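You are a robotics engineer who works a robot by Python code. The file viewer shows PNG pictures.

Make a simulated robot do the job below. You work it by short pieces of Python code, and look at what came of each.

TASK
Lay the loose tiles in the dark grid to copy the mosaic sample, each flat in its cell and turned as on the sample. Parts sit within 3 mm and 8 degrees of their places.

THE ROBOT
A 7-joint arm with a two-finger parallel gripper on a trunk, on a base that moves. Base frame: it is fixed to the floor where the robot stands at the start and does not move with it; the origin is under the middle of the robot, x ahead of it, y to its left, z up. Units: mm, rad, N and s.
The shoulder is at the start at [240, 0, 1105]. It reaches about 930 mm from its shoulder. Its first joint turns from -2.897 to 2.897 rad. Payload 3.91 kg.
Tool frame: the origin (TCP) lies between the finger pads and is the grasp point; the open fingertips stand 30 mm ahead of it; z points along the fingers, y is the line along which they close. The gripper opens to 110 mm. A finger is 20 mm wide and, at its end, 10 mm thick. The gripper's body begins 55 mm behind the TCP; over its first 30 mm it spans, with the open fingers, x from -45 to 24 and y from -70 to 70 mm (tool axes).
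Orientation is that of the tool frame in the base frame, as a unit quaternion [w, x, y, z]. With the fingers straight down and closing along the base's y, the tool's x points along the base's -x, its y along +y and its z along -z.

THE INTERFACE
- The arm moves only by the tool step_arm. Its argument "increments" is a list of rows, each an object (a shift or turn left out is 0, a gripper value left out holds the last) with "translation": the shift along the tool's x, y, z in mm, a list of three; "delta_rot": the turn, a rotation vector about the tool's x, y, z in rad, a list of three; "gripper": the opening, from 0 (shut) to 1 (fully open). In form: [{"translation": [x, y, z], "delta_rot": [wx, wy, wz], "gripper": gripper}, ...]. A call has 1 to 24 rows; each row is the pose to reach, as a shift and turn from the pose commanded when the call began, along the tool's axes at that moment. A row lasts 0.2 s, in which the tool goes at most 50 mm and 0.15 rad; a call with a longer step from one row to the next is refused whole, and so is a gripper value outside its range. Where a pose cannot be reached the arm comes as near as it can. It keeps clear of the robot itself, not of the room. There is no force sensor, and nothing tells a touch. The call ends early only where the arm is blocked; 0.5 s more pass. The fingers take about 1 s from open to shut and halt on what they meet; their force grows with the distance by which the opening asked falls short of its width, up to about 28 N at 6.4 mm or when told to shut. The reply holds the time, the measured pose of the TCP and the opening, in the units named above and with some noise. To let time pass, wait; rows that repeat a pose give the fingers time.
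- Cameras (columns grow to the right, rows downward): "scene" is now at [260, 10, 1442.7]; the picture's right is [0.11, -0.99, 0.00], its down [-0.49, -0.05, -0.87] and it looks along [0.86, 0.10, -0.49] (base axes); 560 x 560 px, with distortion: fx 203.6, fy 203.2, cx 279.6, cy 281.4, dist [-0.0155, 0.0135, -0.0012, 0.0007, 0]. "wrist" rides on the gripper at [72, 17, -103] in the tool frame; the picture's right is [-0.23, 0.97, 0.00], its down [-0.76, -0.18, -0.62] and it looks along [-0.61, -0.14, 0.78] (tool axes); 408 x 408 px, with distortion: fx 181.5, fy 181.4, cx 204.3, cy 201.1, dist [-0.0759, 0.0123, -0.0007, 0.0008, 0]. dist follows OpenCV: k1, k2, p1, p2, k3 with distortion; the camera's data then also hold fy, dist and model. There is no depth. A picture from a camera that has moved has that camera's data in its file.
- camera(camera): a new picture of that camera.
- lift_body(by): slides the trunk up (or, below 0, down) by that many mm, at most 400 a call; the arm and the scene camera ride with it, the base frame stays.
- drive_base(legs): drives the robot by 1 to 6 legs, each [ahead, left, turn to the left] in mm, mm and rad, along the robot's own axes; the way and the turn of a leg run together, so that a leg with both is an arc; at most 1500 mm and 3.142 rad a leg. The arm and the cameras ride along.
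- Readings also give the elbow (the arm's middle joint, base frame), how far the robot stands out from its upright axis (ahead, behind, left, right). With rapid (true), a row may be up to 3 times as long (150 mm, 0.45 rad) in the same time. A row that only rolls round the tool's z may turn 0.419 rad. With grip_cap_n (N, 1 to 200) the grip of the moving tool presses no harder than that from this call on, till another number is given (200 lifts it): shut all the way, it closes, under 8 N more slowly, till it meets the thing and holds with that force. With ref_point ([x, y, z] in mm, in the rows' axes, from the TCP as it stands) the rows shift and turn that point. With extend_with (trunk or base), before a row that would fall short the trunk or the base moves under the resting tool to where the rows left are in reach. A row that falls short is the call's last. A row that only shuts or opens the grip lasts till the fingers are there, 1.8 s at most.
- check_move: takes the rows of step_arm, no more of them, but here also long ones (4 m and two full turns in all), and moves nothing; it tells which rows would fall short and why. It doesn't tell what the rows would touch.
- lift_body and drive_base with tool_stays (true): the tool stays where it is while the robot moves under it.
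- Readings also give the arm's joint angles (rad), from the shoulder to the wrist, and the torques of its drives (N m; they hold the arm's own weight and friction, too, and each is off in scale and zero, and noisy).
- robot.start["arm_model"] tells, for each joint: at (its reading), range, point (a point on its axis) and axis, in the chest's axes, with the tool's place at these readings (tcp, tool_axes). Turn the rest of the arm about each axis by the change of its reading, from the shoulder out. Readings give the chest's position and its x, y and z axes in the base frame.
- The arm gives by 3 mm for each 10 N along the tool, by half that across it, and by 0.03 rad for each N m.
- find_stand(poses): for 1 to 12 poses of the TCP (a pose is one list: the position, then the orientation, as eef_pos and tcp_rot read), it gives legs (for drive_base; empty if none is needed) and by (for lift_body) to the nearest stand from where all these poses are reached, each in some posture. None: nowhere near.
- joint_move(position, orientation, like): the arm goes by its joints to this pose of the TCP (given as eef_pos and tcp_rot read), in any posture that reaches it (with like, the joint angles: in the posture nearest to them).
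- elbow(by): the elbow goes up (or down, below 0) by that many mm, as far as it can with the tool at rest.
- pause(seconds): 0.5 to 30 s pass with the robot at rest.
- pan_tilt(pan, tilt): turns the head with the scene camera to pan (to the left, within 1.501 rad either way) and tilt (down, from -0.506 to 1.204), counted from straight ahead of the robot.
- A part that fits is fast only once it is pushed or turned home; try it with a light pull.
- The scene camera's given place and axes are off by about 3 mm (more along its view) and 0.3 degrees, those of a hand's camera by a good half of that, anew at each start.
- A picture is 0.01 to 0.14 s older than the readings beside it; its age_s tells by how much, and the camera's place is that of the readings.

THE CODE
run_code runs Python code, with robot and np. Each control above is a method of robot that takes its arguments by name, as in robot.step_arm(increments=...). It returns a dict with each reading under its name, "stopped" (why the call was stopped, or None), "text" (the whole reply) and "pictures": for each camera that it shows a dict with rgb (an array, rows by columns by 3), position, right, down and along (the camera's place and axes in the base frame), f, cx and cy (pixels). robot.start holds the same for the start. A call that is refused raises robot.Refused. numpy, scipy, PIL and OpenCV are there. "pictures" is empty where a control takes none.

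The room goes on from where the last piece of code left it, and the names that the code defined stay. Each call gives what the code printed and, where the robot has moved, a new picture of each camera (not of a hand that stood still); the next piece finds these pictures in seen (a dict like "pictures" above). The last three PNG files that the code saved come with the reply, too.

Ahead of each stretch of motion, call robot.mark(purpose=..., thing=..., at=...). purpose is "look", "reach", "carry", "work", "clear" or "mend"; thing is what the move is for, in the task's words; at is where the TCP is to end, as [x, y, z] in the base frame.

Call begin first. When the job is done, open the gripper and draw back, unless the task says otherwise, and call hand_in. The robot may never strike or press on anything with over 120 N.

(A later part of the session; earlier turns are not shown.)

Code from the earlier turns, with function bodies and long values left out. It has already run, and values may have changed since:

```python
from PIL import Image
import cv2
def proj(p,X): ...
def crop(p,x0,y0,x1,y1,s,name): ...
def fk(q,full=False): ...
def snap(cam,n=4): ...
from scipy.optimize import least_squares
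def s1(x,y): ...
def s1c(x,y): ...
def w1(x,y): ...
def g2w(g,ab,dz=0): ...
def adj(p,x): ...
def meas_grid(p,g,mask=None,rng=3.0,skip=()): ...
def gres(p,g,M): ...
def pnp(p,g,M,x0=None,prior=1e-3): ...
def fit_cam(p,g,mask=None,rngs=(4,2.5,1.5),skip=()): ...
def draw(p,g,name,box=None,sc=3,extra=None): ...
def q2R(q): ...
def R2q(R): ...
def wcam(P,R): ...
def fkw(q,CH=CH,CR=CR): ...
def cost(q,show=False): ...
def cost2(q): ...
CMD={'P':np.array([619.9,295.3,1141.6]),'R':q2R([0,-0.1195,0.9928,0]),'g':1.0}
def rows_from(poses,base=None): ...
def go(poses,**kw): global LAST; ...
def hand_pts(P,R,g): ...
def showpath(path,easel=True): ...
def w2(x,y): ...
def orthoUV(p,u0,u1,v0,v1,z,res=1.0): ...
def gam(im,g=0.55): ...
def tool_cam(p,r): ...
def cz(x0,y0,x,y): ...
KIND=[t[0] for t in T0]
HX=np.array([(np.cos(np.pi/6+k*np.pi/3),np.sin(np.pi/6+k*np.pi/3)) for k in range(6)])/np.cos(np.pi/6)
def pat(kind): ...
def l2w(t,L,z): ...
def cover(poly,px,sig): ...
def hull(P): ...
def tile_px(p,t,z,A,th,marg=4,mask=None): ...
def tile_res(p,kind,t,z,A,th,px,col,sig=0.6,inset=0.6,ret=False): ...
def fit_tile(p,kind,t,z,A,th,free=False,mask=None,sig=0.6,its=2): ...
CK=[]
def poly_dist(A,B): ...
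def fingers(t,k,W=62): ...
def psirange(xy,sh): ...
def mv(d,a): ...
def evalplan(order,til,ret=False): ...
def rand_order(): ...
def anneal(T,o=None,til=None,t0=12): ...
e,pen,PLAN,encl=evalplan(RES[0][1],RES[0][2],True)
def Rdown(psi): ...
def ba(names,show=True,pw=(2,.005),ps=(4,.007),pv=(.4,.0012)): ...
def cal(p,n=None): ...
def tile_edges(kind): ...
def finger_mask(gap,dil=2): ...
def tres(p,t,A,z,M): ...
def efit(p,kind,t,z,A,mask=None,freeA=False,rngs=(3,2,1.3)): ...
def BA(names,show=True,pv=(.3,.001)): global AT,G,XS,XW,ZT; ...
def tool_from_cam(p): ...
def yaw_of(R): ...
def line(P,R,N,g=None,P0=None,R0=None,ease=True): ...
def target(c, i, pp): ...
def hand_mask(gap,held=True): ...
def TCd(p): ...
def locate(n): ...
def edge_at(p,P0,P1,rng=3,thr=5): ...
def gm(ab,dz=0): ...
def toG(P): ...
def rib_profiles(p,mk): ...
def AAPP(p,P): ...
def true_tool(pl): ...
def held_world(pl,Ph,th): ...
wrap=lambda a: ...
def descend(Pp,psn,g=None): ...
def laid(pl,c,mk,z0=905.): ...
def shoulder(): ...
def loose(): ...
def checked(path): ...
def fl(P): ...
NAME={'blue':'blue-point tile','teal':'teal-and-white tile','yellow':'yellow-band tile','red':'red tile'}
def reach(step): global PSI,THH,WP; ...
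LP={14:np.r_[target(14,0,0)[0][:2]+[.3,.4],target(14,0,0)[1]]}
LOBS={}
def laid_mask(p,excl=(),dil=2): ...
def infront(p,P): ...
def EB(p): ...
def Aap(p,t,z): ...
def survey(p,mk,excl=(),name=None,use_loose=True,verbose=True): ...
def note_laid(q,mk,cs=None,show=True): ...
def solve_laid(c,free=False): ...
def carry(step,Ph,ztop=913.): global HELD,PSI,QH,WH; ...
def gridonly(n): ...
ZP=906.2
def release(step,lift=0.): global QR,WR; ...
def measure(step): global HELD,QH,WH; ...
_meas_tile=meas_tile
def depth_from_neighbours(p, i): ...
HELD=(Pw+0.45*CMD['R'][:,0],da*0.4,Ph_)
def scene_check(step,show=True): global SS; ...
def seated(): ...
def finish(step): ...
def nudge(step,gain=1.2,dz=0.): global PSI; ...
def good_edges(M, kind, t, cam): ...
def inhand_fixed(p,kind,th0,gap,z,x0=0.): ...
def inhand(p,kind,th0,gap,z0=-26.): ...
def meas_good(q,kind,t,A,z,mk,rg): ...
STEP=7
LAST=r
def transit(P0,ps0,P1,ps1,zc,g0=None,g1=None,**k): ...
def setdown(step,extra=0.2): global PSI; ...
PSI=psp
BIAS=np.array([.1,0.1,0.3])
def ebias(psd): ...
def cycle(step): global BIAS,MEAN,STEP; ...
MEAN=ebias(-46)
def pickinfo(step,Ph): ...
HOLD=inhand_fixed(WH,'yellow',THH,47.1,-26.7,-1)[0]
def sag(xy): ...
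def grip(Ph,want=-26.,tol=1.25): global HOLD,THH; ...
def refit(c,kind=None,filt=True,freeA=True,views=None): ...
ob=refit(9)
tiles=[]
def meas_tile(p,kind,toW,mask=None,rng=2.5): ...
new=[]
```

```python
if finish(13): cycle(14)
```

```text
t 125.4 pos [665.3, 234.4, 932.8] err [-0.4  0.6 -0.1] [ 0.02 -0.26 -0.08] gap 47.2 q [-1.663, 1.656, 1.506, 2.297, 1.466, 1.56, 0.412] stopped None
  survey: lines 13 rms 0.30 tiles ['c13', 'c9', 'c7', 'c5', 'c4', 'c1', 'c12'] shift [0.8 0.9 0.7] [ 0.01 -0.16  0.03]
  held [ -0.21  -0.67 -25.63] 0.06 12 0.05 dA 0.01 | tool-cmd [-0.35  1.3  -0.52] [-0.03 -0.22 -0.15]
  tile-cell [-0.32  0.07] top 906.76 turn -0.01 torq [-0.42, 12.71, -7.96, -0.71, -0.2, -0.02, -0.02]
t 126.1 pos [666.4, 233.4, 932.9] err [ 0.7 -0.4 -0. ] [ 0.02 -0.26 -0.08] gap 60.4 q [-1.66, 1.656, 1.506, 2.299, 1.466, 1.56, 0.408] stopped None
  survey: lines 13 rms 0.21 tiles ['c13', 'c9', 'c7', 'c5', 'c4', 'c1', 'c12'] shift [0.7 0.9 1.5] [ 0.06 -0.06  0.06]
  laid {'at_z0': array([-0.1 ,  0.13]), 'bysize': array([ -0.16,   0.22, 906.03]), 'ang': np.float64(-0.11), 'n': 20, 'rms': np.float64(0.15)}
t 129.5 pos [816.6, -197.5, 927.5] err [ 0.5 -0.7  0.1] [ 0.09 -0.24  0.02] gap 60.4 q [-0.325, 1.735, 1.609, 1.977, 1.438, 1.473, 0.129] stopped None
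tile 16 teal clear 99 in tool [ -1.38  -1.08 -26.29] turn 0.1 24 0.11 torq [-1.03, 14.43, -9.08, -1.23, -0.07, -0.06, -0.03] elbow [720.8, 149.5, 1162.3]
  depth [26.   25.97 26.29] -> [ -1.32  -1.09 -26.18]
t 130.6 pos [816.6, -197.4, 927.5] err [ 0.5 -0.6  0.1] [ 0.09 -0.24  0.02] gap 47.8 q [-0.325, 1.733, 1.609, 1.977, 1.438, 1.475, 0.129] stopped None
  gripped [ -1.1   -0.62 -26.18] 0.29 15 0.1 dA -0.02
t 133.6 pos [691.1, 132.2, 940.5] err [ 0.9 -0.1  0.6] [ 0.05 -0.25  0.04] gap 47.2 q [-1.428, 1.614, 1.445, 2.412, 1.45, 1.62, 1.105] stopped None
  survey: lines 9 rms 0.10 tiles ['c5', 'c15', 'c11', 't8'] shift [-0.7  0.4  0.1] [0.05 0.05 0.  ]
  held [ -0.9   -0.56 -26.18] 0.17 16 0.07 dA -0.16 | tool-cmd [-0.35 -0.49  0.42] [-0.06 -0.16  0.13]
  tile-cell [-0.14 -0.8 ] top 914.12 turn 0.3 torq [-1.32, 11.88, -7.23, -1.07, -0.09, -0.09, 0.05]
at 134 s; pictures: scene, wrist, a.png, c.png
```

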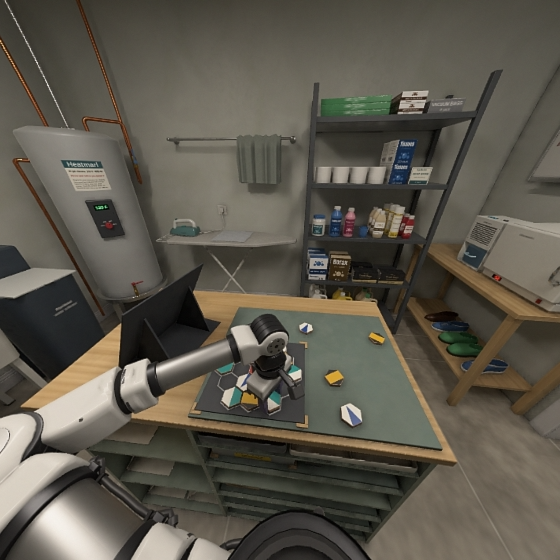

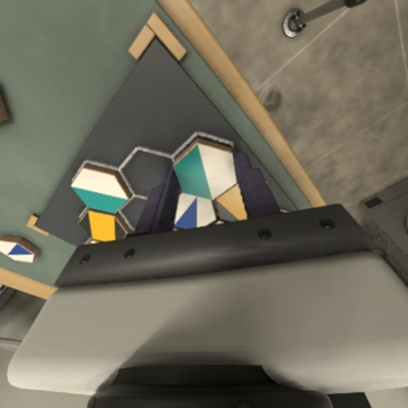

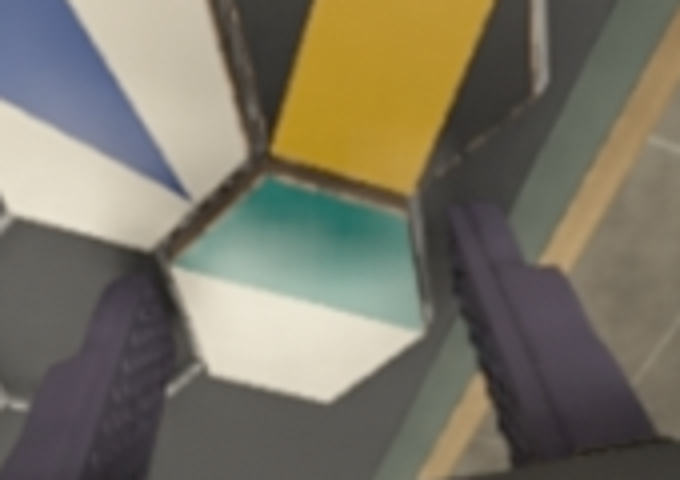

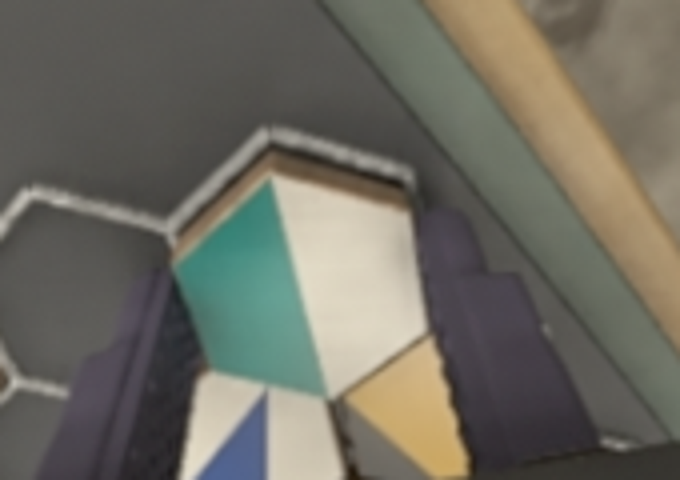

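```python
if finish(14): cycle(15)
```

```text
t 134.6 pos [689.8, 133.1, 931.8] err [-0.4 -0.  -0.4] [ 0.05 -0.25 -0.08] gap 47.2 q [-1.431, 1.607, 1.466, 2.414, 1.471, 1.611, 1.115] stopped None
  survey: lines 9 rms 0.12 tiles ['c5', 'c11', 't8'] shift [ 0.3 -0.3 -0.6] [ 0.06  0.05 -0.04]
  held [ -1.21  -0.63 -26.18] 0.25 16 0.11 dA 0.03 | tool-cmd [-0.36 -0.11  0.76] [-0.11 -0.19 -0.05]
  tile-cell [-0.13  0.66] top 906.74 turn -0.1 torq [-0.49, 11.95, -6.51, -0.79, -0.1, 0.02, -0.03]
t 135.4 pos [689.5, 132.7, 931.3] err [-0.7 -0.4 -0.9] [ 0.05 -0.25 -0.08] gap 60.4 q [-1.431, 1.606, 1.47, 2.416, 1.475, 1.609, 1.115] stopped None
  survey: lines 12 rms 0.21 tiles ['c5', 'c11', 't8'] shift [ 0.1  0.5 -0.2] [ 0.03 -0.05  0.08]
  laid {'at_z0': array([0.17, 1.07]), 'bysize': array([ -0.35,   0.16, 907.95]), 'ang': np.float64(-0.31), 'n': 24, 'rms': np.float64(0.27)}
t 137.6 pos [822.1, -14.2, 928.2] err [ 0.8 -0.5  0.8] [ 0.02 -0.16  0.34] gap 60.4 q [-0.805, 1.71, 1.567, 2.098, 1.449, 1.504, 0.258] stopped None
tile 14 yellow clear 38 in tool [ -0.91  -0.78 -26.44] turn -0.22 12 0.05 torq [-0.14, 13.41, -8.34, -1.23, -0.07, -0.07, -0.05] elbow [609.8, 282.3, 1150.6]
  depth [26.   26.67 26.44 26.34] -> [ -0.88  -0.78 -26.39]
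t 138.8 pos [822.1, -14.4, 927.9] err [ 0.8 -0.7  0.5] [ 0.02 -0.16  0.34] gap 47.5 q [-0.803, 1.709, 1.567, 2.098, 1.449, 1.504, 0.258] stopped None
  gripped [ -1.23  -0.6  -26.39] -0.11 12 0.04 dA -0.02
t 140.8 pos [741.2, 119.0, 940.4] err [0.1 1.1 0.3] [ 0.12 -0.3   0.25] gap 47.2 q [-1.274, 1.714, 1.517, 2.286, 1.431, 1.517, 0.031] stopped None
  survey: lines 10 rms 0.17 tiles ['c14', 'c13', 'c17', 'c9', 'c18', 'c16', 'c5', 'c15', 'c11'] shift [-0.4  0.1  1.4] [ 0.1   0.06 -0.09]
  held [ -0.95  -0.48 -26.39] -0.16 12 0.08 dA -0.03 | tool-cmd [-0.03  1.43 -0.37] [-0.03 -0.33  0.23]
  tile-cell [0.56 0.62] top 913.33 turn 0.07 torq [-0.66, 12.87, -8.0, -1.28, -0.03, -0.07, -0.03]
at 141 s; pictures: scene, wrist, a.png, c.png
```

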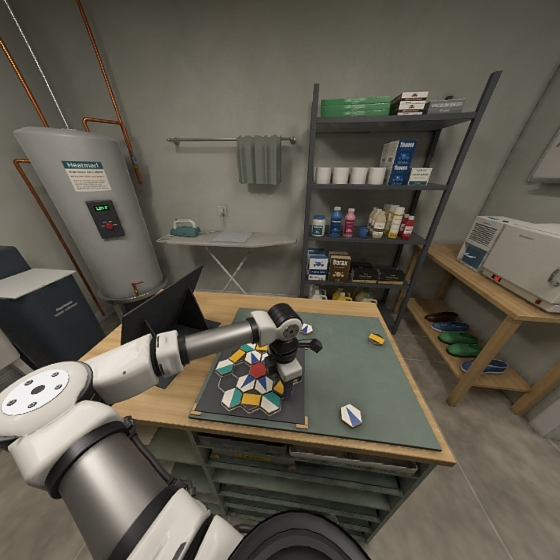

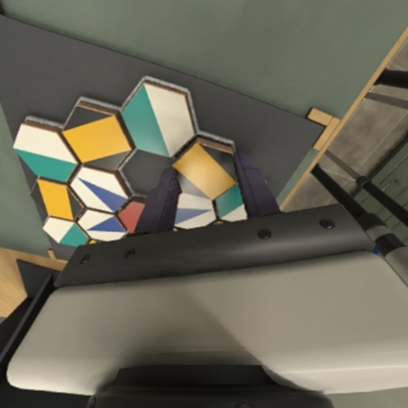

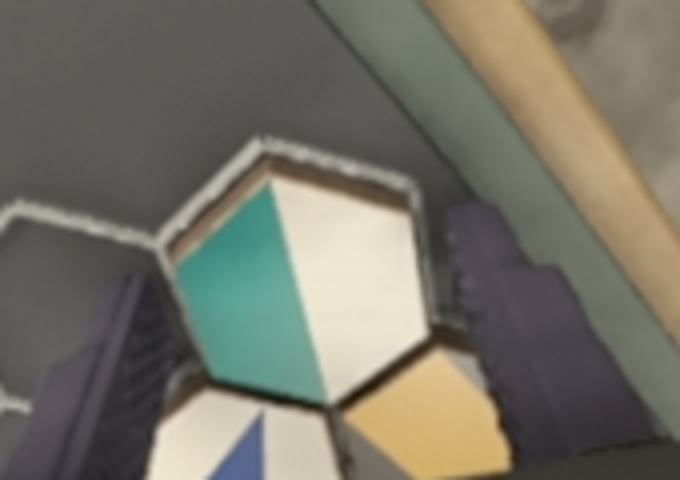

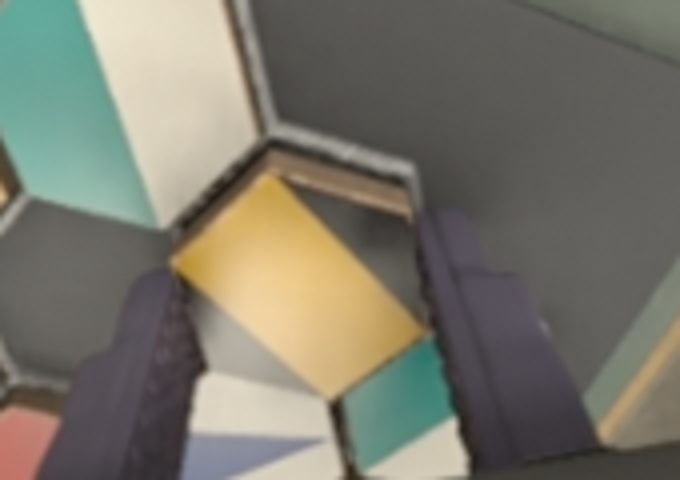

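```python
for c in (11,2,0,1,15,12): 
    print(solve_laid(c,True))
SS=snap('scene',6);qs=survey(SS,None,excl=(2,11,('t',14)))
crop(gam(SS['rgb'],.8),205,335,315,425,10,'a.png')
pg=dict(QH);pg['rgb']=gam(QH['rgb'],.8)
draw(pg,None,'b.png',(110,65,270,230),7,[l2w(LP[c],HX*23.8,ZP) for c in (2,11,5)])
```

```text
cell 11 views 5 off [0.15 0.08] turn 0.0 top 906.35+-0.08 tilt [0.4 0.1]+-0.2
cell 2 views 1 off [-0.53 -0.35] turn -0.2 top 908.88+-0.57 tilt [-0.9 -0.7]+-0.8
cell 0 views 1 off [0.02 0.16] turn 0.3 top 906.04+-0.52 tilt [-1.1  0.1]+-0.8
cell 1 views 4 off [0.07 0.67] turn -0.4 top 906.36+-0.18 tilt [0.  1.1]+-0.6
cell 15 views 2 off [0.   0.34] turn 0.2 top 906.27+-0.11 tilt [0.3 0.2]+-1.2
cell 12 views 4 off [-0.06  0.16] turn -0.3 top 906.30+-0.09 tilt [0.3 0.1]+-0.5
  survey: lines 10 rms 0.15 tiles ['c14', 'c13', 'c17', 'c9', 'c18', 'c7', 'c16', 'c5', 'c4', 'c15', 'c1', 'c12', 'c0', 't8', 't11', 't18'] shift [-0.2  0.1 -0.3] [0.   0.07 0.05]
at 141 s; pictures: a.png, b.png
```

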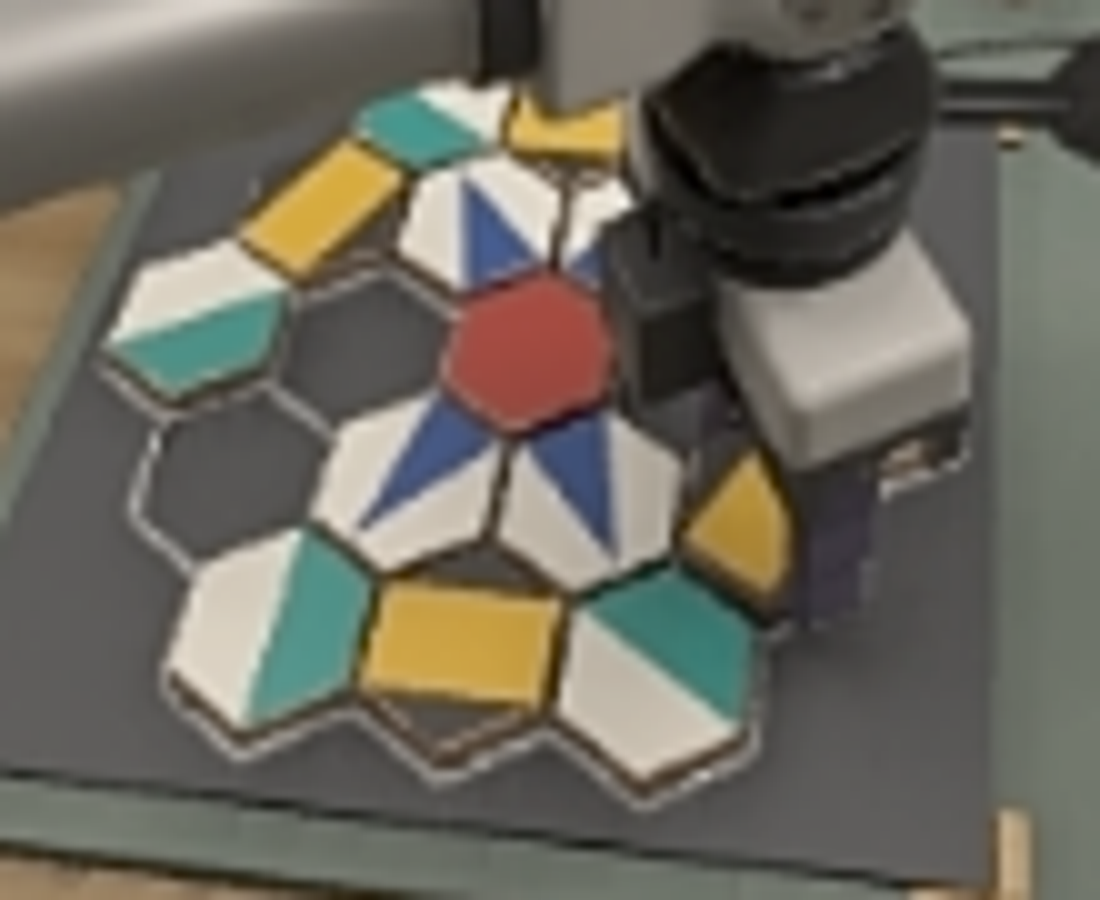

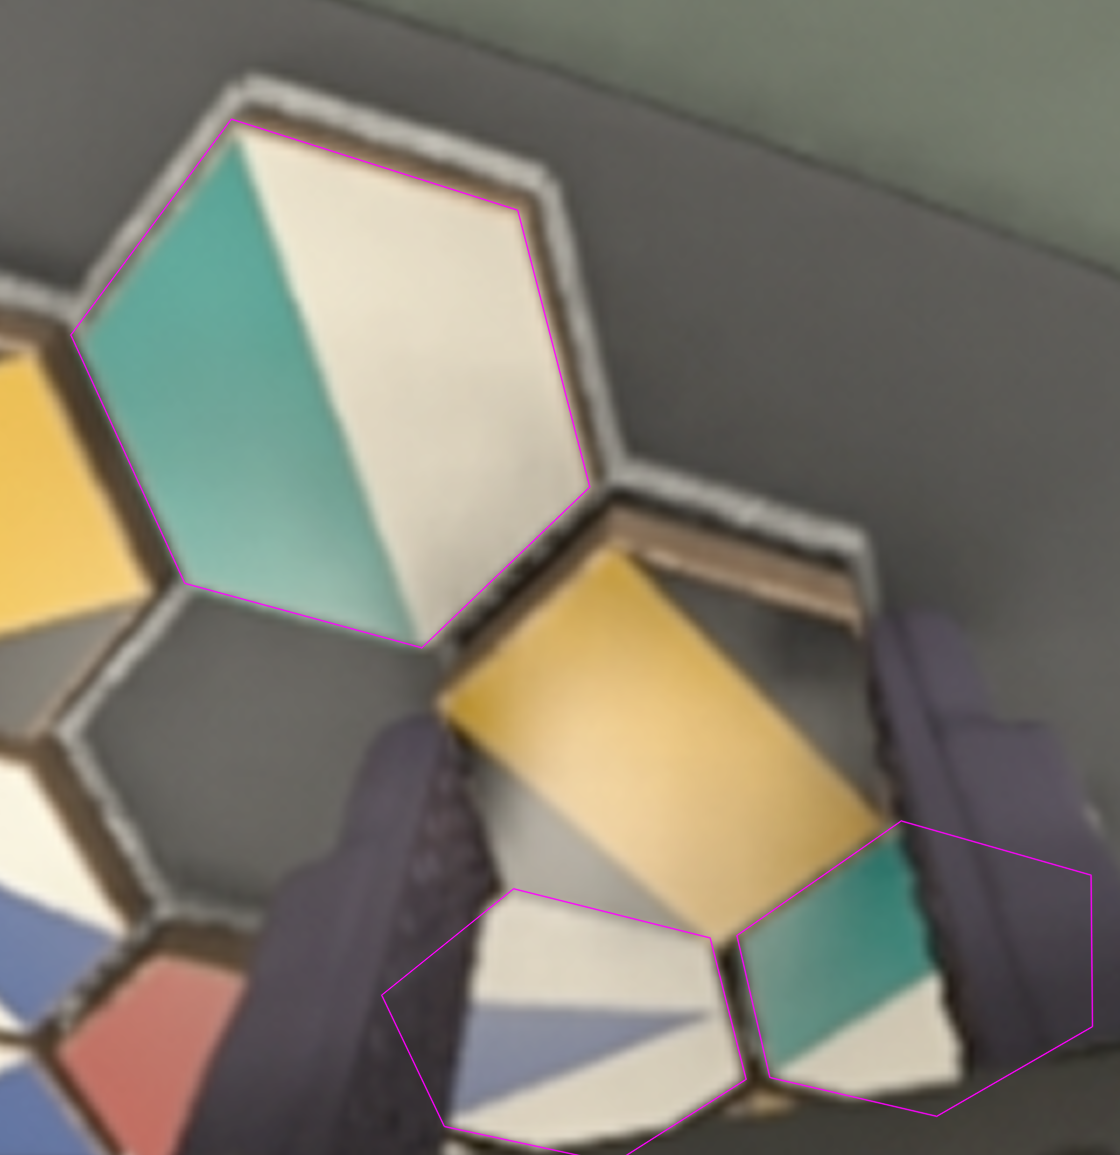

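```python
note_laid(qs,None,cs=[2,0,1,5,4])
mk=hand_mask(47.2);A=Aap(QH,LP[2],ZP)
M=meas_tile(QH,'teal',lambda L:l2w(LP[2],L*A,ZP),finger_mask(47.2,1),2.5);print(len(M));print(np.c_[M[:,:2],tres(QH,LP[2],A,ZP,M)].round(2))
LOBS[2].append((QH,M))
for c in (2,0,1): print(solve_laid(c,True))
for c in (2,0,1,5,4):
    q,M=[o for o in LOBS[c] if o[0] is qs][0];print(c,efit(qs,CK[c],LP[c],ZP,Aap(qs,LP[c],ZP),None,False,(1.2,1))[0][:2]-LP[c][:2],LP[c][:2]-target(c,0,0)[0][:2])
```

```text
5
[[ 0.78  0.7  -0.13]
 [ 0.59  0.81 -0.38]
 [ 0.41  0.92 -0.05]
 [ 0.22  1.03 -0.18]
 [ 0.    0.65  0.13]]
cell 2 views 3 off [0.01 0.91] turn -0.4 top 906.52+-0.28 tilt [0.4 0.8]+-0.6
cell 0 views 2 off [ 0.13 -0.05] turn 0.2 top 906.24+-0.28 tilt [-1.   0.6]+-0.7
cell 1 views 5 off [0.11 0.69] turn -0.4 top 906.55+-0.16 tilt [0.2 0.6]+-0.6
2 [-0.01836423 -0.67559922] [0.02741646 1.1470674 ]
0 [ 0.34483886 -0.4025823 ] [-0.08262376  0.11853019]
1 [0.80271963 0.07122092] [0.02882606 0.71147223]
5 [ 0.42535578 -0.22545457] [-0.13762867  0.13080811]
4 [0.7855024  0.18730823] [-0.22186804 -0.13515267]
at 141 s; pictures: none, as the robot has not moved
```

```python
solve_laid(2);measure(15)
if finish(15): cycle(16)
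```

```text
survey: lines 10 rms 0.17 tiles ['c14', 'c13', 'c17', 'c9', 'c18', 'c16', 'c5', 'c15', 'c11'] shift [-0.4  0.1  1.4] [ 0.1   0.06 -0.08]
  held [ -0.95  -0.47 -26.39] -0.16 12 0.08 dA -0.03 | tool-cmd [-0.03  1.43 -0.36] [-0.04 -0.33  0.23]
  tile-cell [0.56 0.62] top 913.34 turn 0.07 torq [-0.66, 12.87, -8.0, -1.28, -0.03, -0.07, -0.03]
t 141.6 pos [739.3, 117.3, 934.3] err [-1.1 -0.1  1.2] [ 0.12 -0.3   0.21] gap 47.2 q [-1.272, 1.707, 1.532, 2.29, 1.447, 1.508, 0.028] stopped None
  survey: lines 8 rms 0.12 tiles ['c14', 'c13', 'c17', 'c9', 'c18', 'c16', 'c15', 'c11'] shift [0.5 0.2 0.5] [ 0.1  -0.   -0.02]
  held [ -1.33  -0.66 -26.39] -0.11 12 0.03 dA -0.01 | tool-cmd [-0.01  1.22  0.29] [ 0.08 -0.29  0.39]
  tile-cell [-0.54  0.11] top 907.05 turn 0.21 torq [0.07, 11.88, -7.22, -1.04, -0.51, -0.13, 0.04]
t 142.6 pos [740.8, 117.0, 933.5] err [ 0.4 -0.4  0.4] [ 0.17 -0.2   0.21] gap 60.2 q [-1.272, 1.707, 1.536, 2.29, 1.449, 1.506, 0.028] stopped None
  survey: lines 10 rms 0.14 tiles ['c14', 'c13', 'c17', 'c18', 'c16', 'c5', 'c15', 'c11'] shift [-0.4 -0.1  0.6] [ 0.13  0.03 -0.1 ]
  laid {'at_z0': array([0.14, 0.51]), 'bysize': array([ -0.22,   1.12, 904.99]), 'ang': np.float64(-0.02), 'n': 12, 'rms': np.float64(0.01)}
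t 145.7 pos [1033.0, -136.7, 928.0] err [-0.6  1.   0.6] [-0.1   0.24  0.15] gap 60.2 q [-0.133, 1.66, 1.63, 1.143, 1.464, 1.555, 0.632] stopped None
tile 11 yellow clear 99 in tool [ -0.36  -0.79 -27.56] turn -1.08 12 0.04 torq [-0.99, 20.78, -8.15, -1.1, -0.08, -0.06, -0.04] elbow [749.5, 86.5, 1134.8]
  depth [26.   26.47 27.56] -> [ -0.08  -0.85 -27.06]
t 147.0 pos [1033.3, -137.2, 928.0] err [-0.3  0.5  0.6] [-0.1   0.24  0.15] gap 47.3 q [-0.131, 1.66, 1.63, 1.141, 1.464, 1.555, 0.632] stopped None
  gripped [ -0.81  -0.59 -27.06] -0.87 12 0.07 dA -0.02
t 150.7 pos [701.4, 268.3, 940.5] err [-1.9 -1.3 -0.3] [-0.07  0.09  0.13] gap 47.5 q [-1.573, 1.607, 1.484, 2.128, 1.492, 1.627, 1.536] stopped None
  survey: lines 5 rms 0.11 tiles ['c14', 'c13', 'c17', 'c9', 'c16', 'c5', 'c4', 'c1', 'c0'] shift [-0.2 -0.2  0.3] [ 0.16 -0.12  0.02]
  held [ -0.65  -0.69 -27.06] -0.83 12 0.06 dA -0.0 | tool-cmd [-1.36 -0.42 -0.22] [-0.2   0.16  0.02]
  tile-cell [-1.41 -0.69] top 913.48 turn -0.81 torq [-0.19, 13.92, -8.77, -0.94, -0.13, 0.04, -0.02]
at 151 s; pictures: scene, wrist, a.png, c.png
```

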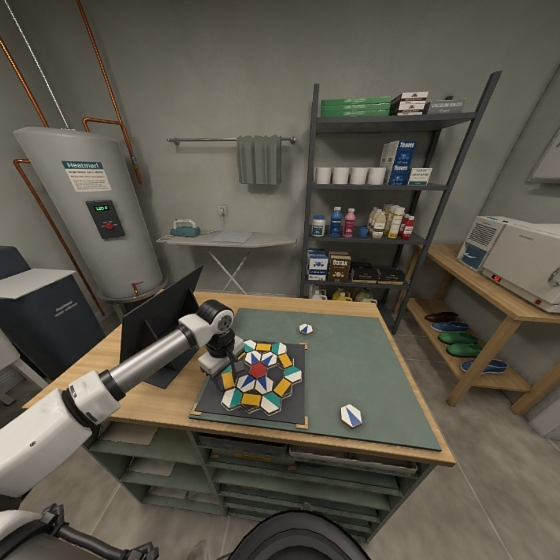

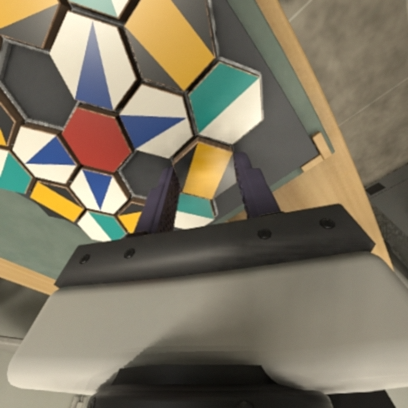

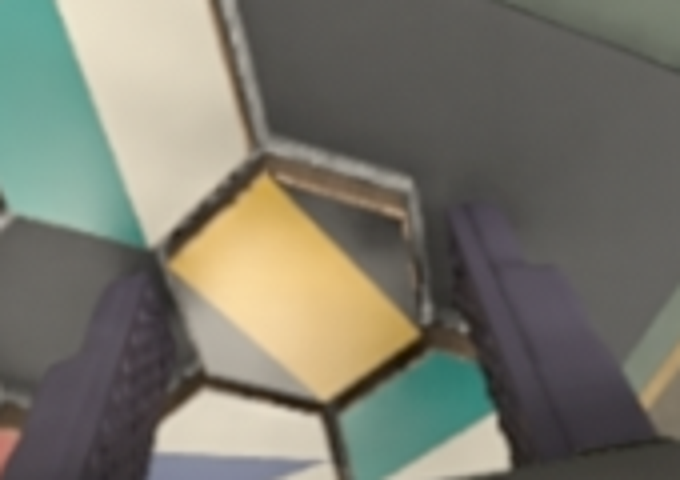

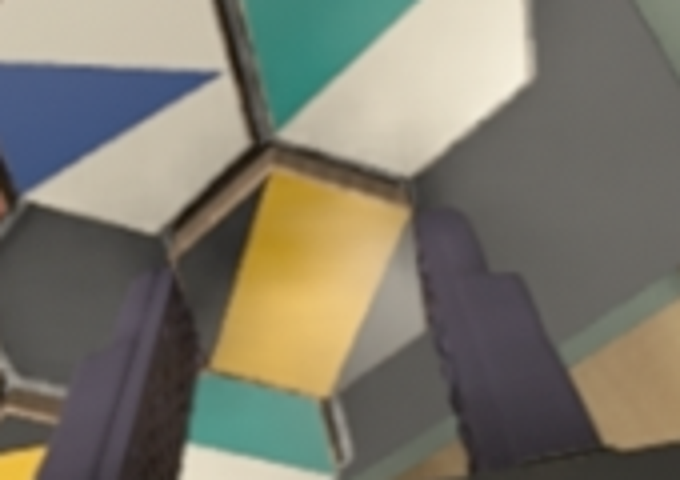

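```python
def setdown(step,extra=0.2,gain=.78):
    global PSI
    i,c,o=PLAN[step];C,ang=target(c,i,None);Pw,da,Ph=HELD
    dxy=(C[:2]-Pw[:2])*gain
    Pp=CMD['P']+np.r_[dxy,ZP+extra-Pw[2]];psn=PSI-da;P0=CMD['P']
    assert np.linalg.norm((Pp-P0)[:2])<3.5 and abs(da)<.05
    rows=[(np.r_[Pp[:2],P0[2]+(Pp[2]-P0[2])*fz],Rdown(psn),None) for fz in (.25,.65,.93,1)]
    robot.mark(purpose='carry',thing=NAME[KIND[i]],at=fl(Pp))
    r=go(rows);PSI=psn
    return measure(step)
ok=finish(16)
for c in LP: print(solve_laid(c,True))
```

```text
t 151.8 pos [703.0, 270.5, 935.0] err [-1.4  0.3  1.3] [ 0.09  0.07 -0.2 ] gap 47.5 q [-1.571, 1.6, 1.497, 2.124, 1.506, 1.618, 1.527] stopped None
  survey: lines 4 rms 0.13 tiles ['c14', 'c13', 'c17', 'c9', 'c16', 'c5', 'c4', 'c1', 'c0'] shift [-0.1 -0.6 -0.4] [ 0.19 -0.1   0.11]
  held [ -0.91  -0.57 -27.06] -0.74 12 0.05 dA 0.0 | tool-cmd [-1.04 -0.38  0.59] [-0.2   0.14 -0.22]
  tile-cell [0.21 0.09] top 907.21 turn -0.15 torq [-0.62, 12.95, -8.01, -0.37, -0.4, -0.1, 0.06]
t 152.5 pos [703.5, 269.5, 934.0] err [-0.9 -0.7  0.3] [ 0.   0.  -0.2] gap 60.4 q [-1.571, 1.599, 1.499, 2.126, 1.508, 1.618, 1.527] stopped None
  survey: lines 5 rms 0.29 tiles ['c14', 'c13', 'c17', 'c9', 'c16', 'c5', 'c4', 'c1', 'c0'] shift [ 0.2 -0.  -0.1] [ 0.13 -0.05 -0.01]
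  laid {'at_z0': array([0.11, 0.12]), 'bysize': array([  0.3 ,   0.47, 905.52]), 'ang': np.float64(-0.17), 'n': 12, 'rms': np.float64(0.03)}
cell 14 views 35 off [0.28 0.04] turn -0.0 top 906.23+-0.02 tilt [0.2 0.1]+-0.1
cell 13 views 34 off [ 0.2  -0.15] turn 0.1 top 906.29+-0.02 tilt [0.4 0.1]+-0.1
cell 17 views 26 off [0.42 0.64] turn 0.4 top 906.54+-0.03 tilt [-0.2  1. ]+-0.1
cell 9 views 26 off [-0.1   0.67] turn -0.4 top 906.09+-0.02 tilt [-0.   0.6]+-0.1
cell 18 views 15 off [0.22 0.32] turn 0.1 top 906.24+-0.03 tilt [0.2 0.1]+-0.1
cell 7 views 10 off [ 0.34 -0.2 ] turn 0.1 top 906.37+-0.05 tilt [0.4 0.8]+-0.1
cell 16 views 11 off [ 0.09 -0.07] turn -0.1 top 906.17+-0.07 tilt [0.3 0.3]+-0.2
cell 5 views 26 off [-0.1   0.18] turn -0.2 top 906.38+-0.02 tilt [-0.4  0.1]+-0.1
cell 4 views 18 off [-0.08 -0.15] turn -0.2 top 906.38+-0.03 tilt [-0.5 -0.1]+-0.1
cell 15 views 5 off [-0.11  0.31] turn 0.1 top 906.23+-0.09 tilt [ 1.  -0.1]+-0.8
cell 1 views 8 off [0.07 0.83] turn -0.4 top 906.34+-0.10 tilt [-0.2  0.4]+-0.5
cell 12 views 4 off [-0.06  0.16] turn -0.3 top 906.30+-0.09 tilt [0.3 0.1]+-0.5
cell 11 views 8 off [0.12 0.1 ] turn 0.0 top 906.41+-0.06 tilt [ 0.4 -0.2]+-0.2
cell 0 views 5 off [-0.07 -0.29] turn 0.1 top 906.50+-0.14 tilt [-0.6  1.5]+-0.4
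cell 2 views 3 off [0.01 0.91] turn -0.4 top 906.52+-0.28 tilt [0.4 0.8]+-0.6
cell 6 views 1 off [0.35 0.68] turn 0.4 top 905.69+-1.87 tilt [-1.1 -0.5]+-3.0
cell 3 views 1 off [0.27 0.41] turn -0.1 top 905.73+-1.03 tilt [ 0.  -0.5]+-3.0
at 153 s; pictures: scene, wrist, a.png
```

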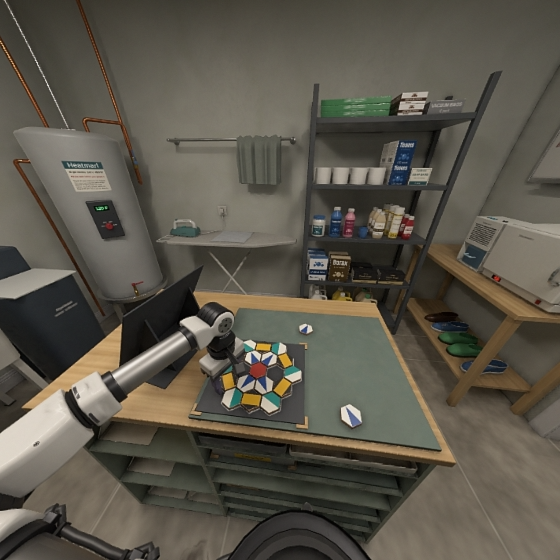

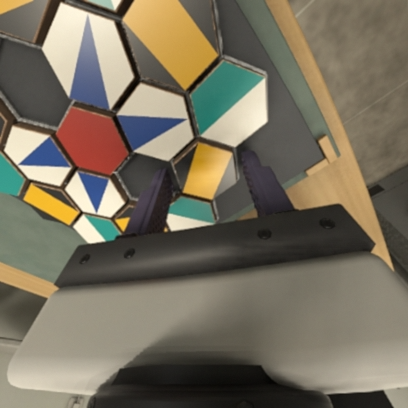

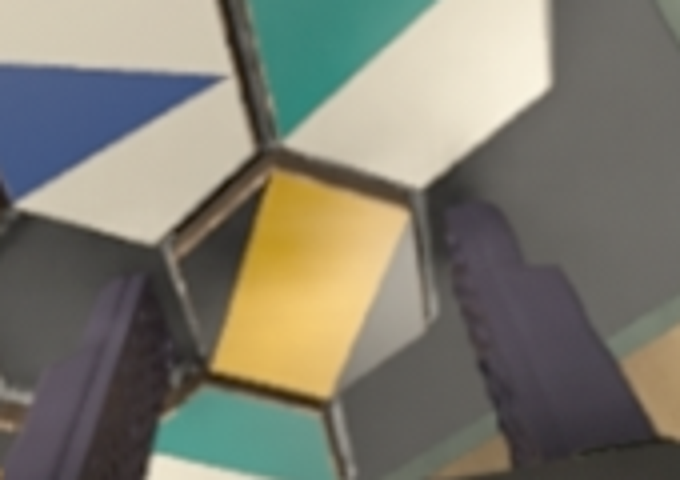

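```python
def sag(xy): return -0.4-SHALLOW
SHALLOW=0.
def cycle_encl(step):
    global STEP,BIAS,MEAN,SHALLOW
    STEP=step;MEAN=ebias(PLAN[step][2][1]);BIAS=np.r_[-MEAN,.2]
    SHALLOW=.7;Ph,th=reach(step);SHALLOW=0.
    P=pickinfo(step,Ph);Pq=grip(P,-26.9,.7);carry(step,Pq,916.)
    crop(gam(WH['rgb'],.8),130,100,300,220,5,'c.png')
cycle_encl(17)
```

```text
t 155.3 pos [997.0, 114.1, 928.8] err [ 0.5 -0.6  0.7] [ 0.32 -0.03 -0.16] gap 60.4 q [-0.635, 1.635, 1.583, 1.344, 1.51, 1.574, 1.278] stopped None
tile 8 blue clear 99 in tool [ -0.83  -0.22 -27.2 ] turn 1.89 32 0.17 torq [-0.59, 19.07, -8.76, -1.07, -0.08, -0.03, 0.03] elbow [661.1, 242.5, 1128.6]
  depth [26.7  27.27 27.2 ] -> [ -0.8   -0.23 -27.14]
t 156.7 pos [997.3, 114.2, 928.6] err [ 0.8 -0.5  0.5] [ 0.31 -0.19  0.32] gap 47.3 q [-0.639, 1.635, 1.583, 1.347, 1.51, 1.574, 1.269] stopped None
  gripped [ -1.08  -0.69 -27.14] 0.43 24 0.19 dA -0.02
t 159.5 pos [777.1, 153.6, 943.7] err [-0.2 -0.8 -0. ] [0.   0.   0.32] gap 47.3 q [-1.237, 1.611, 1.464, 2.126, 1.477, 1.639, 2.244] stopped None
  survey: lines 8 rms 0.53 tiles ['c14', 'c13', 'c9', 'c7', 'c5', 'c4', 'c1', 'c12', 'c11', 'c2', 'c6', 'c3'] shift [-1.  -0.2 -0.1] [-0.04  0.07 -0.04]
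  held [ -1.09  -0.76 -27.14] 0.27 23 0.2 dA -0.02 | tool-cmd [-0.91 -0.22 -0.29] [-0.19  0.11  0.28]
  tile-cell [-0.1   0.09] top 916.31 turn 0.55 torq [-1.23, 13.47, -8.53, -0.81, -0.05, -0.03, -0.02]
at 160 s; pictures: scene, wrist, c.png
```

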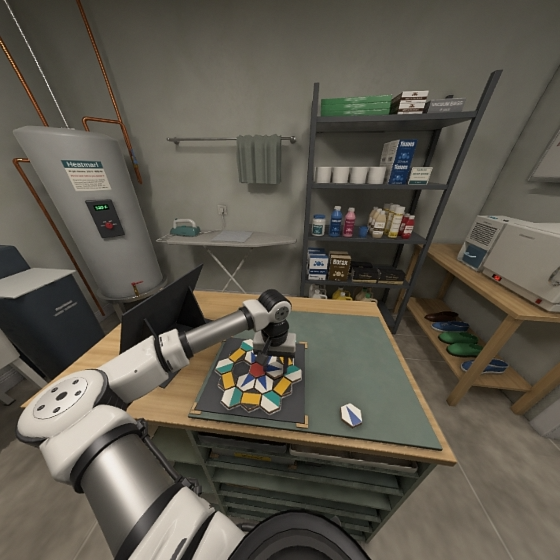

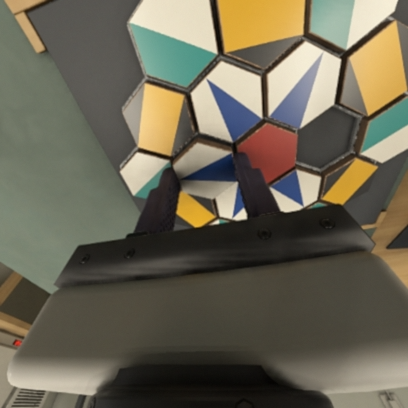

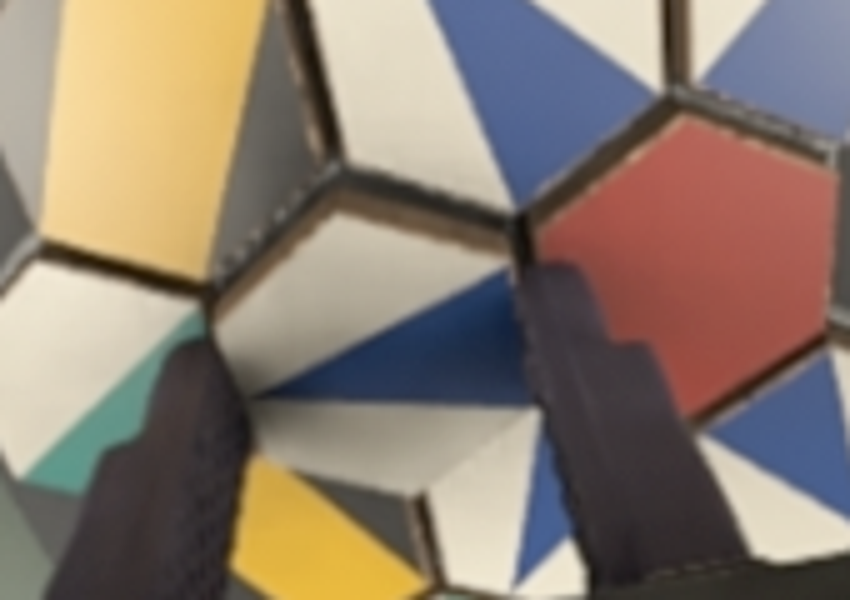

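```python
setdown(17,extra=(30+HOLD[2])+0.3)
crop(gam(WH['rgb'],.8),130,100,300,220,5,'c.png')
```

```text
t 160.5 pos [777.3, 154.3, 938.9] err [-0.1 -0.   2.1] [0.   0.   0.29] gap 47.3 q [-1.237, 1.606, 1.477, 2.128, 1.491, 1.632, 2.253] stopped None
  survey: lines 5 rms 0.58 tiles ['c13', 'c9', 'c7', 'c5', 'c4', 'c1', 'c12', 'c11', 'c2', 'c6', 'c3'] shift [-0.4 -1.4 -0.1] [ 0.01 -0.02 -0.13]
  held [ -1.27  -1.06 -27.14] 0.61 24 0.55 dA 0.18 | tool-cmd [-1.05 -0.06  1.49] [-0.01 -0.09  0.35]
  tile-cell [0.04 0.6 ] top 911.14 turn 0.41 torq [-0.69, 12.26, -6.36, -0.96, 0.05, -0.15, 0.03]
at 161 s; pictures: scene, wrist, c.png
```

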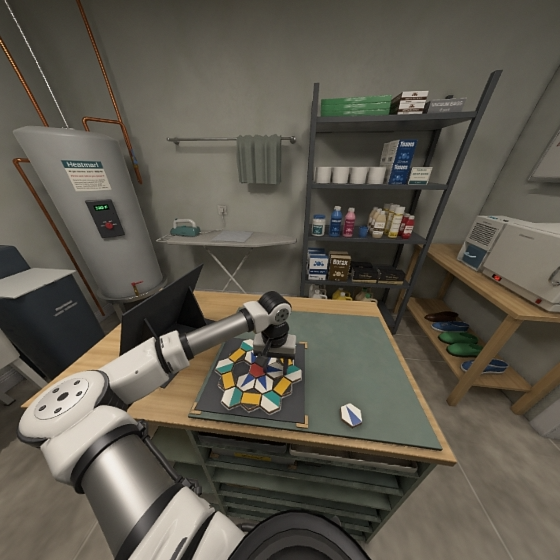

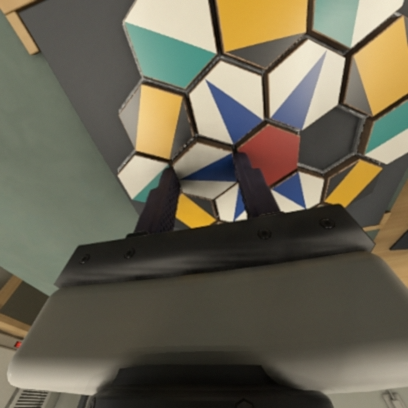

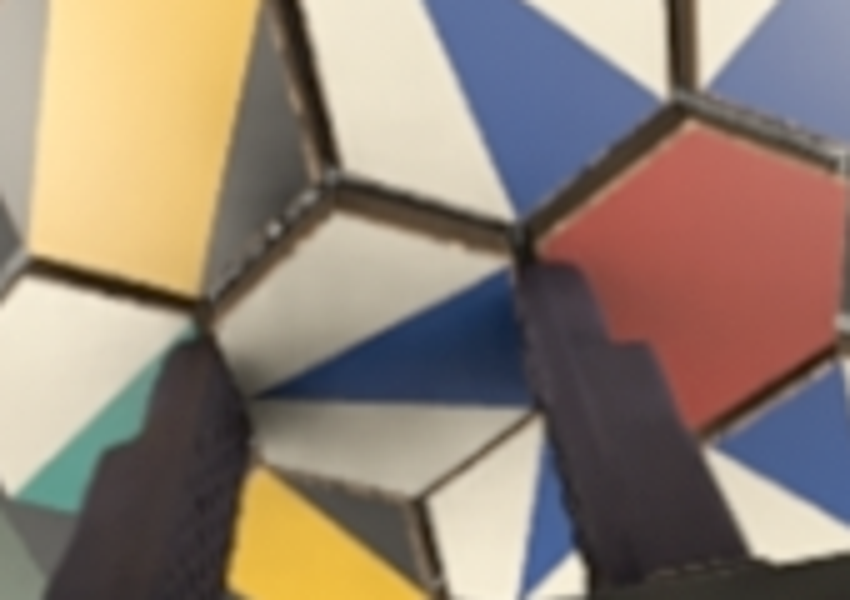

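```python
release(17,lift=1.7)
print(LAST['joint torques'])
crop(gam(WR['rgb'],.8),130,100,300,220,6,'a.png')
```

```text
t 161.4 pos [777.4, 154.3, 938.9] err [ 0.  -0.   0.4] [0.   0.   0.29] gap 60.2 q [-1.237, 1.606, 1.477, 2.128, 1.491, 1.632, 2.251] stopped None
  survey: lines 5 rms 0.61 tiles ['c14', 'c13', 'c9', 'c7', 'c5', 'c4', 'c15', 'c1', 'c12', 'c11', 'c2', 'c6', 'c3'] shift [-0.4 -1.4  0.2] [ 0.05  0.01 -0.08]
  laid {'at_z0': array([-0.32,  0.49]), 'bysize': array([ -0.55,   0.48, 906.61]), 'ang': np.float64(0.33), 'n': 31, 'rms': np.float64(0.23)}
[-0.56, 13.65, -8.57, -0.98, -0.16, 0.02, 0.02]
at 161 s; pictures: scene, wrist, a.png
```

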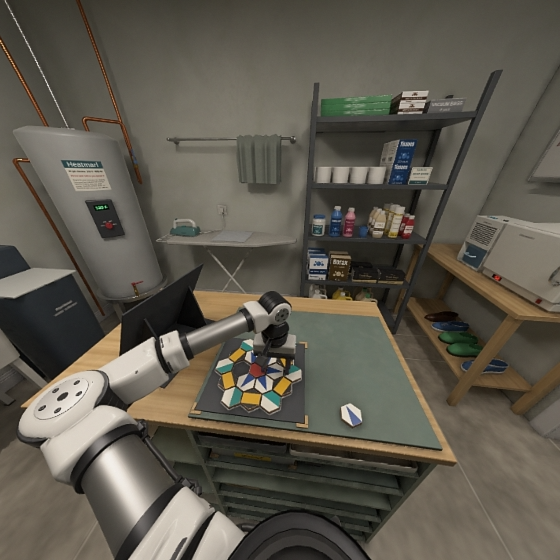

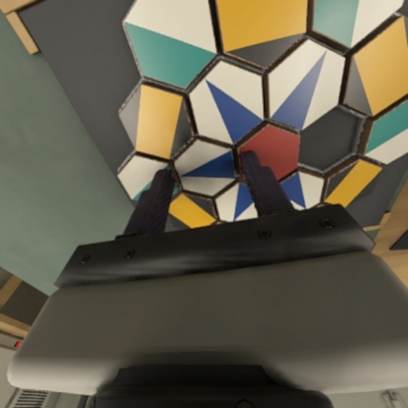

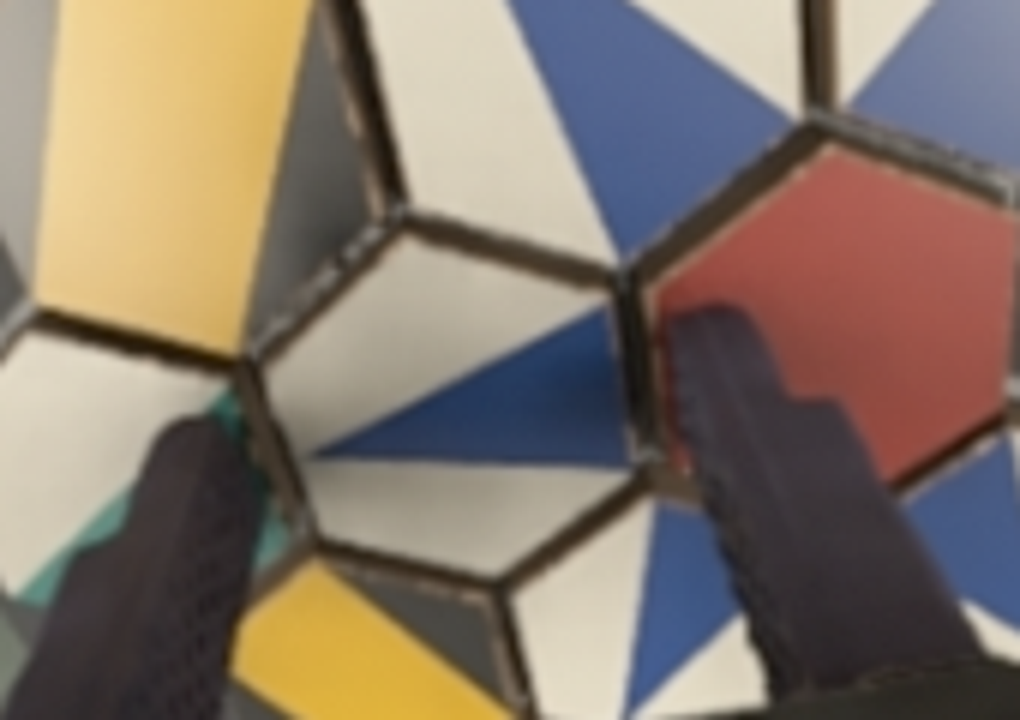

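```python
for c in (9,11,5,6,14):
    for q,gap in ((QH,47.3),(QR,60.2)):
        mk=finger_mask(gap,2)|(hand_mask(gap) if q is QH else 0)
        x,M=efit(q,CK[c],LP[c],ZP,Aap(q,LP[c],ZP),mk,False,(2.2,1.5))
        if x is not None: print(c,(x[:2]-target(c,0,0)[0][:2]).round(2),np.degrees(wrap(x[2]-target(c,0,0)[1])).round(1),len(M),tres(q,x,x[3],ZP,M).std().round(2))
a=cv2.resize(gam(WH['rgb'],.8)[110:200,220:320],None,fx=7,fy=7,interpolation=cv2.INTER_CUBIC);b=cv2.resize(gam(WR['rgb'],.8)[110:200,220:320],None,fx=7,fy=7,interpolation=cv2.INTER_CUBIC)
Image.fromarray(np.hstack([a,b])).save('a.png')
```

```text
9 [-0.34  0.75] -0.3 15 0.2
9 [-0.46  0.76] -0.7 13 0.17
11 [-0.07  0.14] -0.2 12 0.09
11 [-0.08  0.17] 0.1 12 0.08
5 [0.19 0.13] 0.0 28 0.18
5 [0.15 0.15] -0.0 32 0.18
6 [0.33 0.21] -0.4 12 0.09
6 [0.2  0.31] -0.4 12 0.1
14 [0.32 0.05] -1.1 13 0.22
at 161 s; pictures: a.png
```

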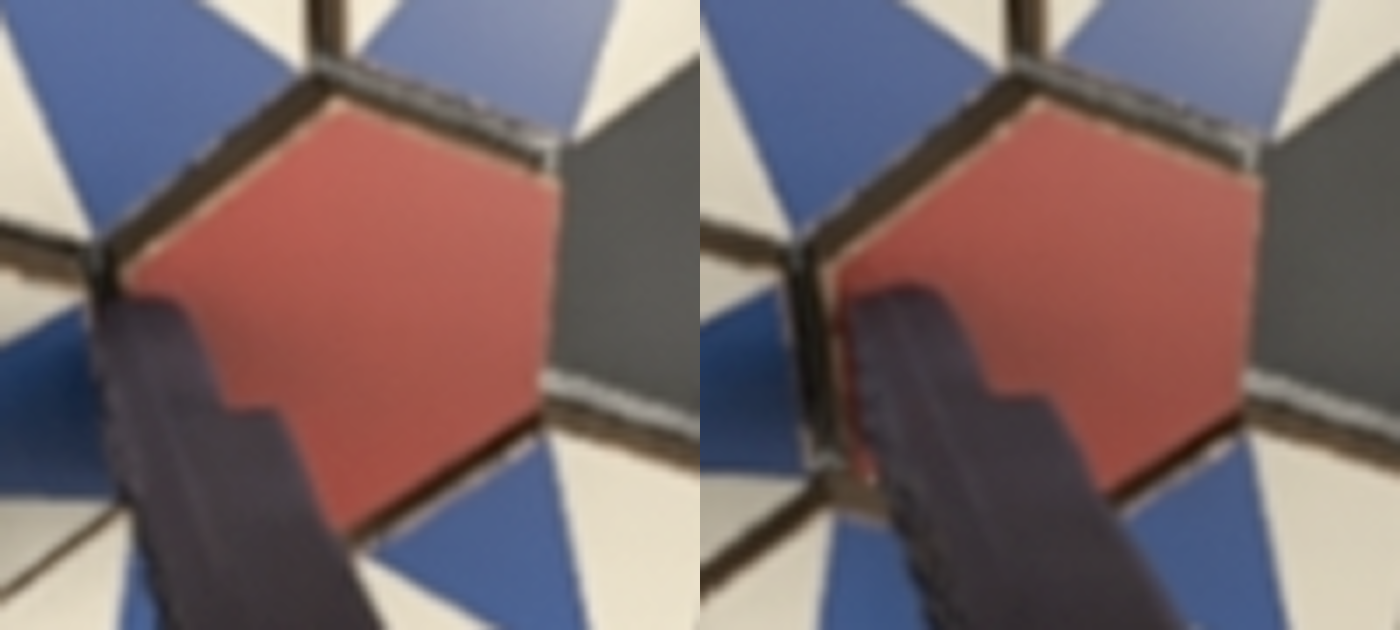

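```python
def cycle_encl(step):
    global STEP,BIAS,MEAN,SHALLOW
    STEP=step;MEAN=ebias(PLAN[step][2][1]);BIAS=np.r_[-MEAN,.2]
    SHALLOW=1.3;Ph,th=reach(step);SHALLOW=0.
    P=pickinfo(step,Ph);Pq=grip(P,-27.3,.8);carry(step,Pq,917.)
    crop(gam(WH['rgb'],.8),130,100,300,220,5,'c.png')
cycle_encl(18)
```

```text
t 163.8 pos [730.7, -67.7, 927.9] err [-0.5 -1.2 -0.8] [-0.01  0.11 -0.13] gap 60.2 q [-0.78, 1.658, 1.513, 2.374, 1.468, 1.55, 1.604] stopped None
tile 18 blue clear 99 in tool [ -0.25  -1.56 -27.08] turn -0.1 27 0.18 torq [-1.1, 11.84, -7.6, -1.01, -0.1, -0.03, 0.01] elbow [618.4, 280.1, 1135.8]
  depth [27.3  26.37 27.08] -> [ -0.21  -1.56 -27.01]
t 165.0 pos [731.2, -66.2, 929.3] err [-0.   0.3  0.6] [ 0.    0.   -0.13] gap 47.6 q [-0.78, 1.658, 1.51, 2.374, 1.466, 1.55, 1.604] stopped None
  gripped [ -0.53  -0.58 -27.01] 0.32 20 0.16 dA -0.09
t 167.8 pos [752.6, 257.2, 945.2] err [-0.8  1.9  0.6] [-0.16  0.02 -0.12] gap 47.1 q [-1.424, 1.628, 1.494, 2.023, 1.482, 1.616, 1.494] stopped None
  survey: lines 0 rms 0.00 tiles ['c14', 'c13', 'c17', 'c9', 'c18', 'c16', 'c5', 'c4', 'c15', 'c1', 'c0', 'c3', 'c10'] shift [-0.3  0.2 -0.8] [ 0.04  0.06 -0.09]
  held [ -0.46  -0.57 -27.01] 0.32 20 0.16 dA -0.07 | tool-cmd [-1.15  0.49 -0.16] [-0.23  0.16 -0.06]
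  tile-cell [-0.94  0.29] top 917.44 turn 0.26 torq [-0.81, 14.24, -9.01, -1.2, -0.15, -0.04, 0.02]
at 168 s; pictures: scene, wrist, c.png
```

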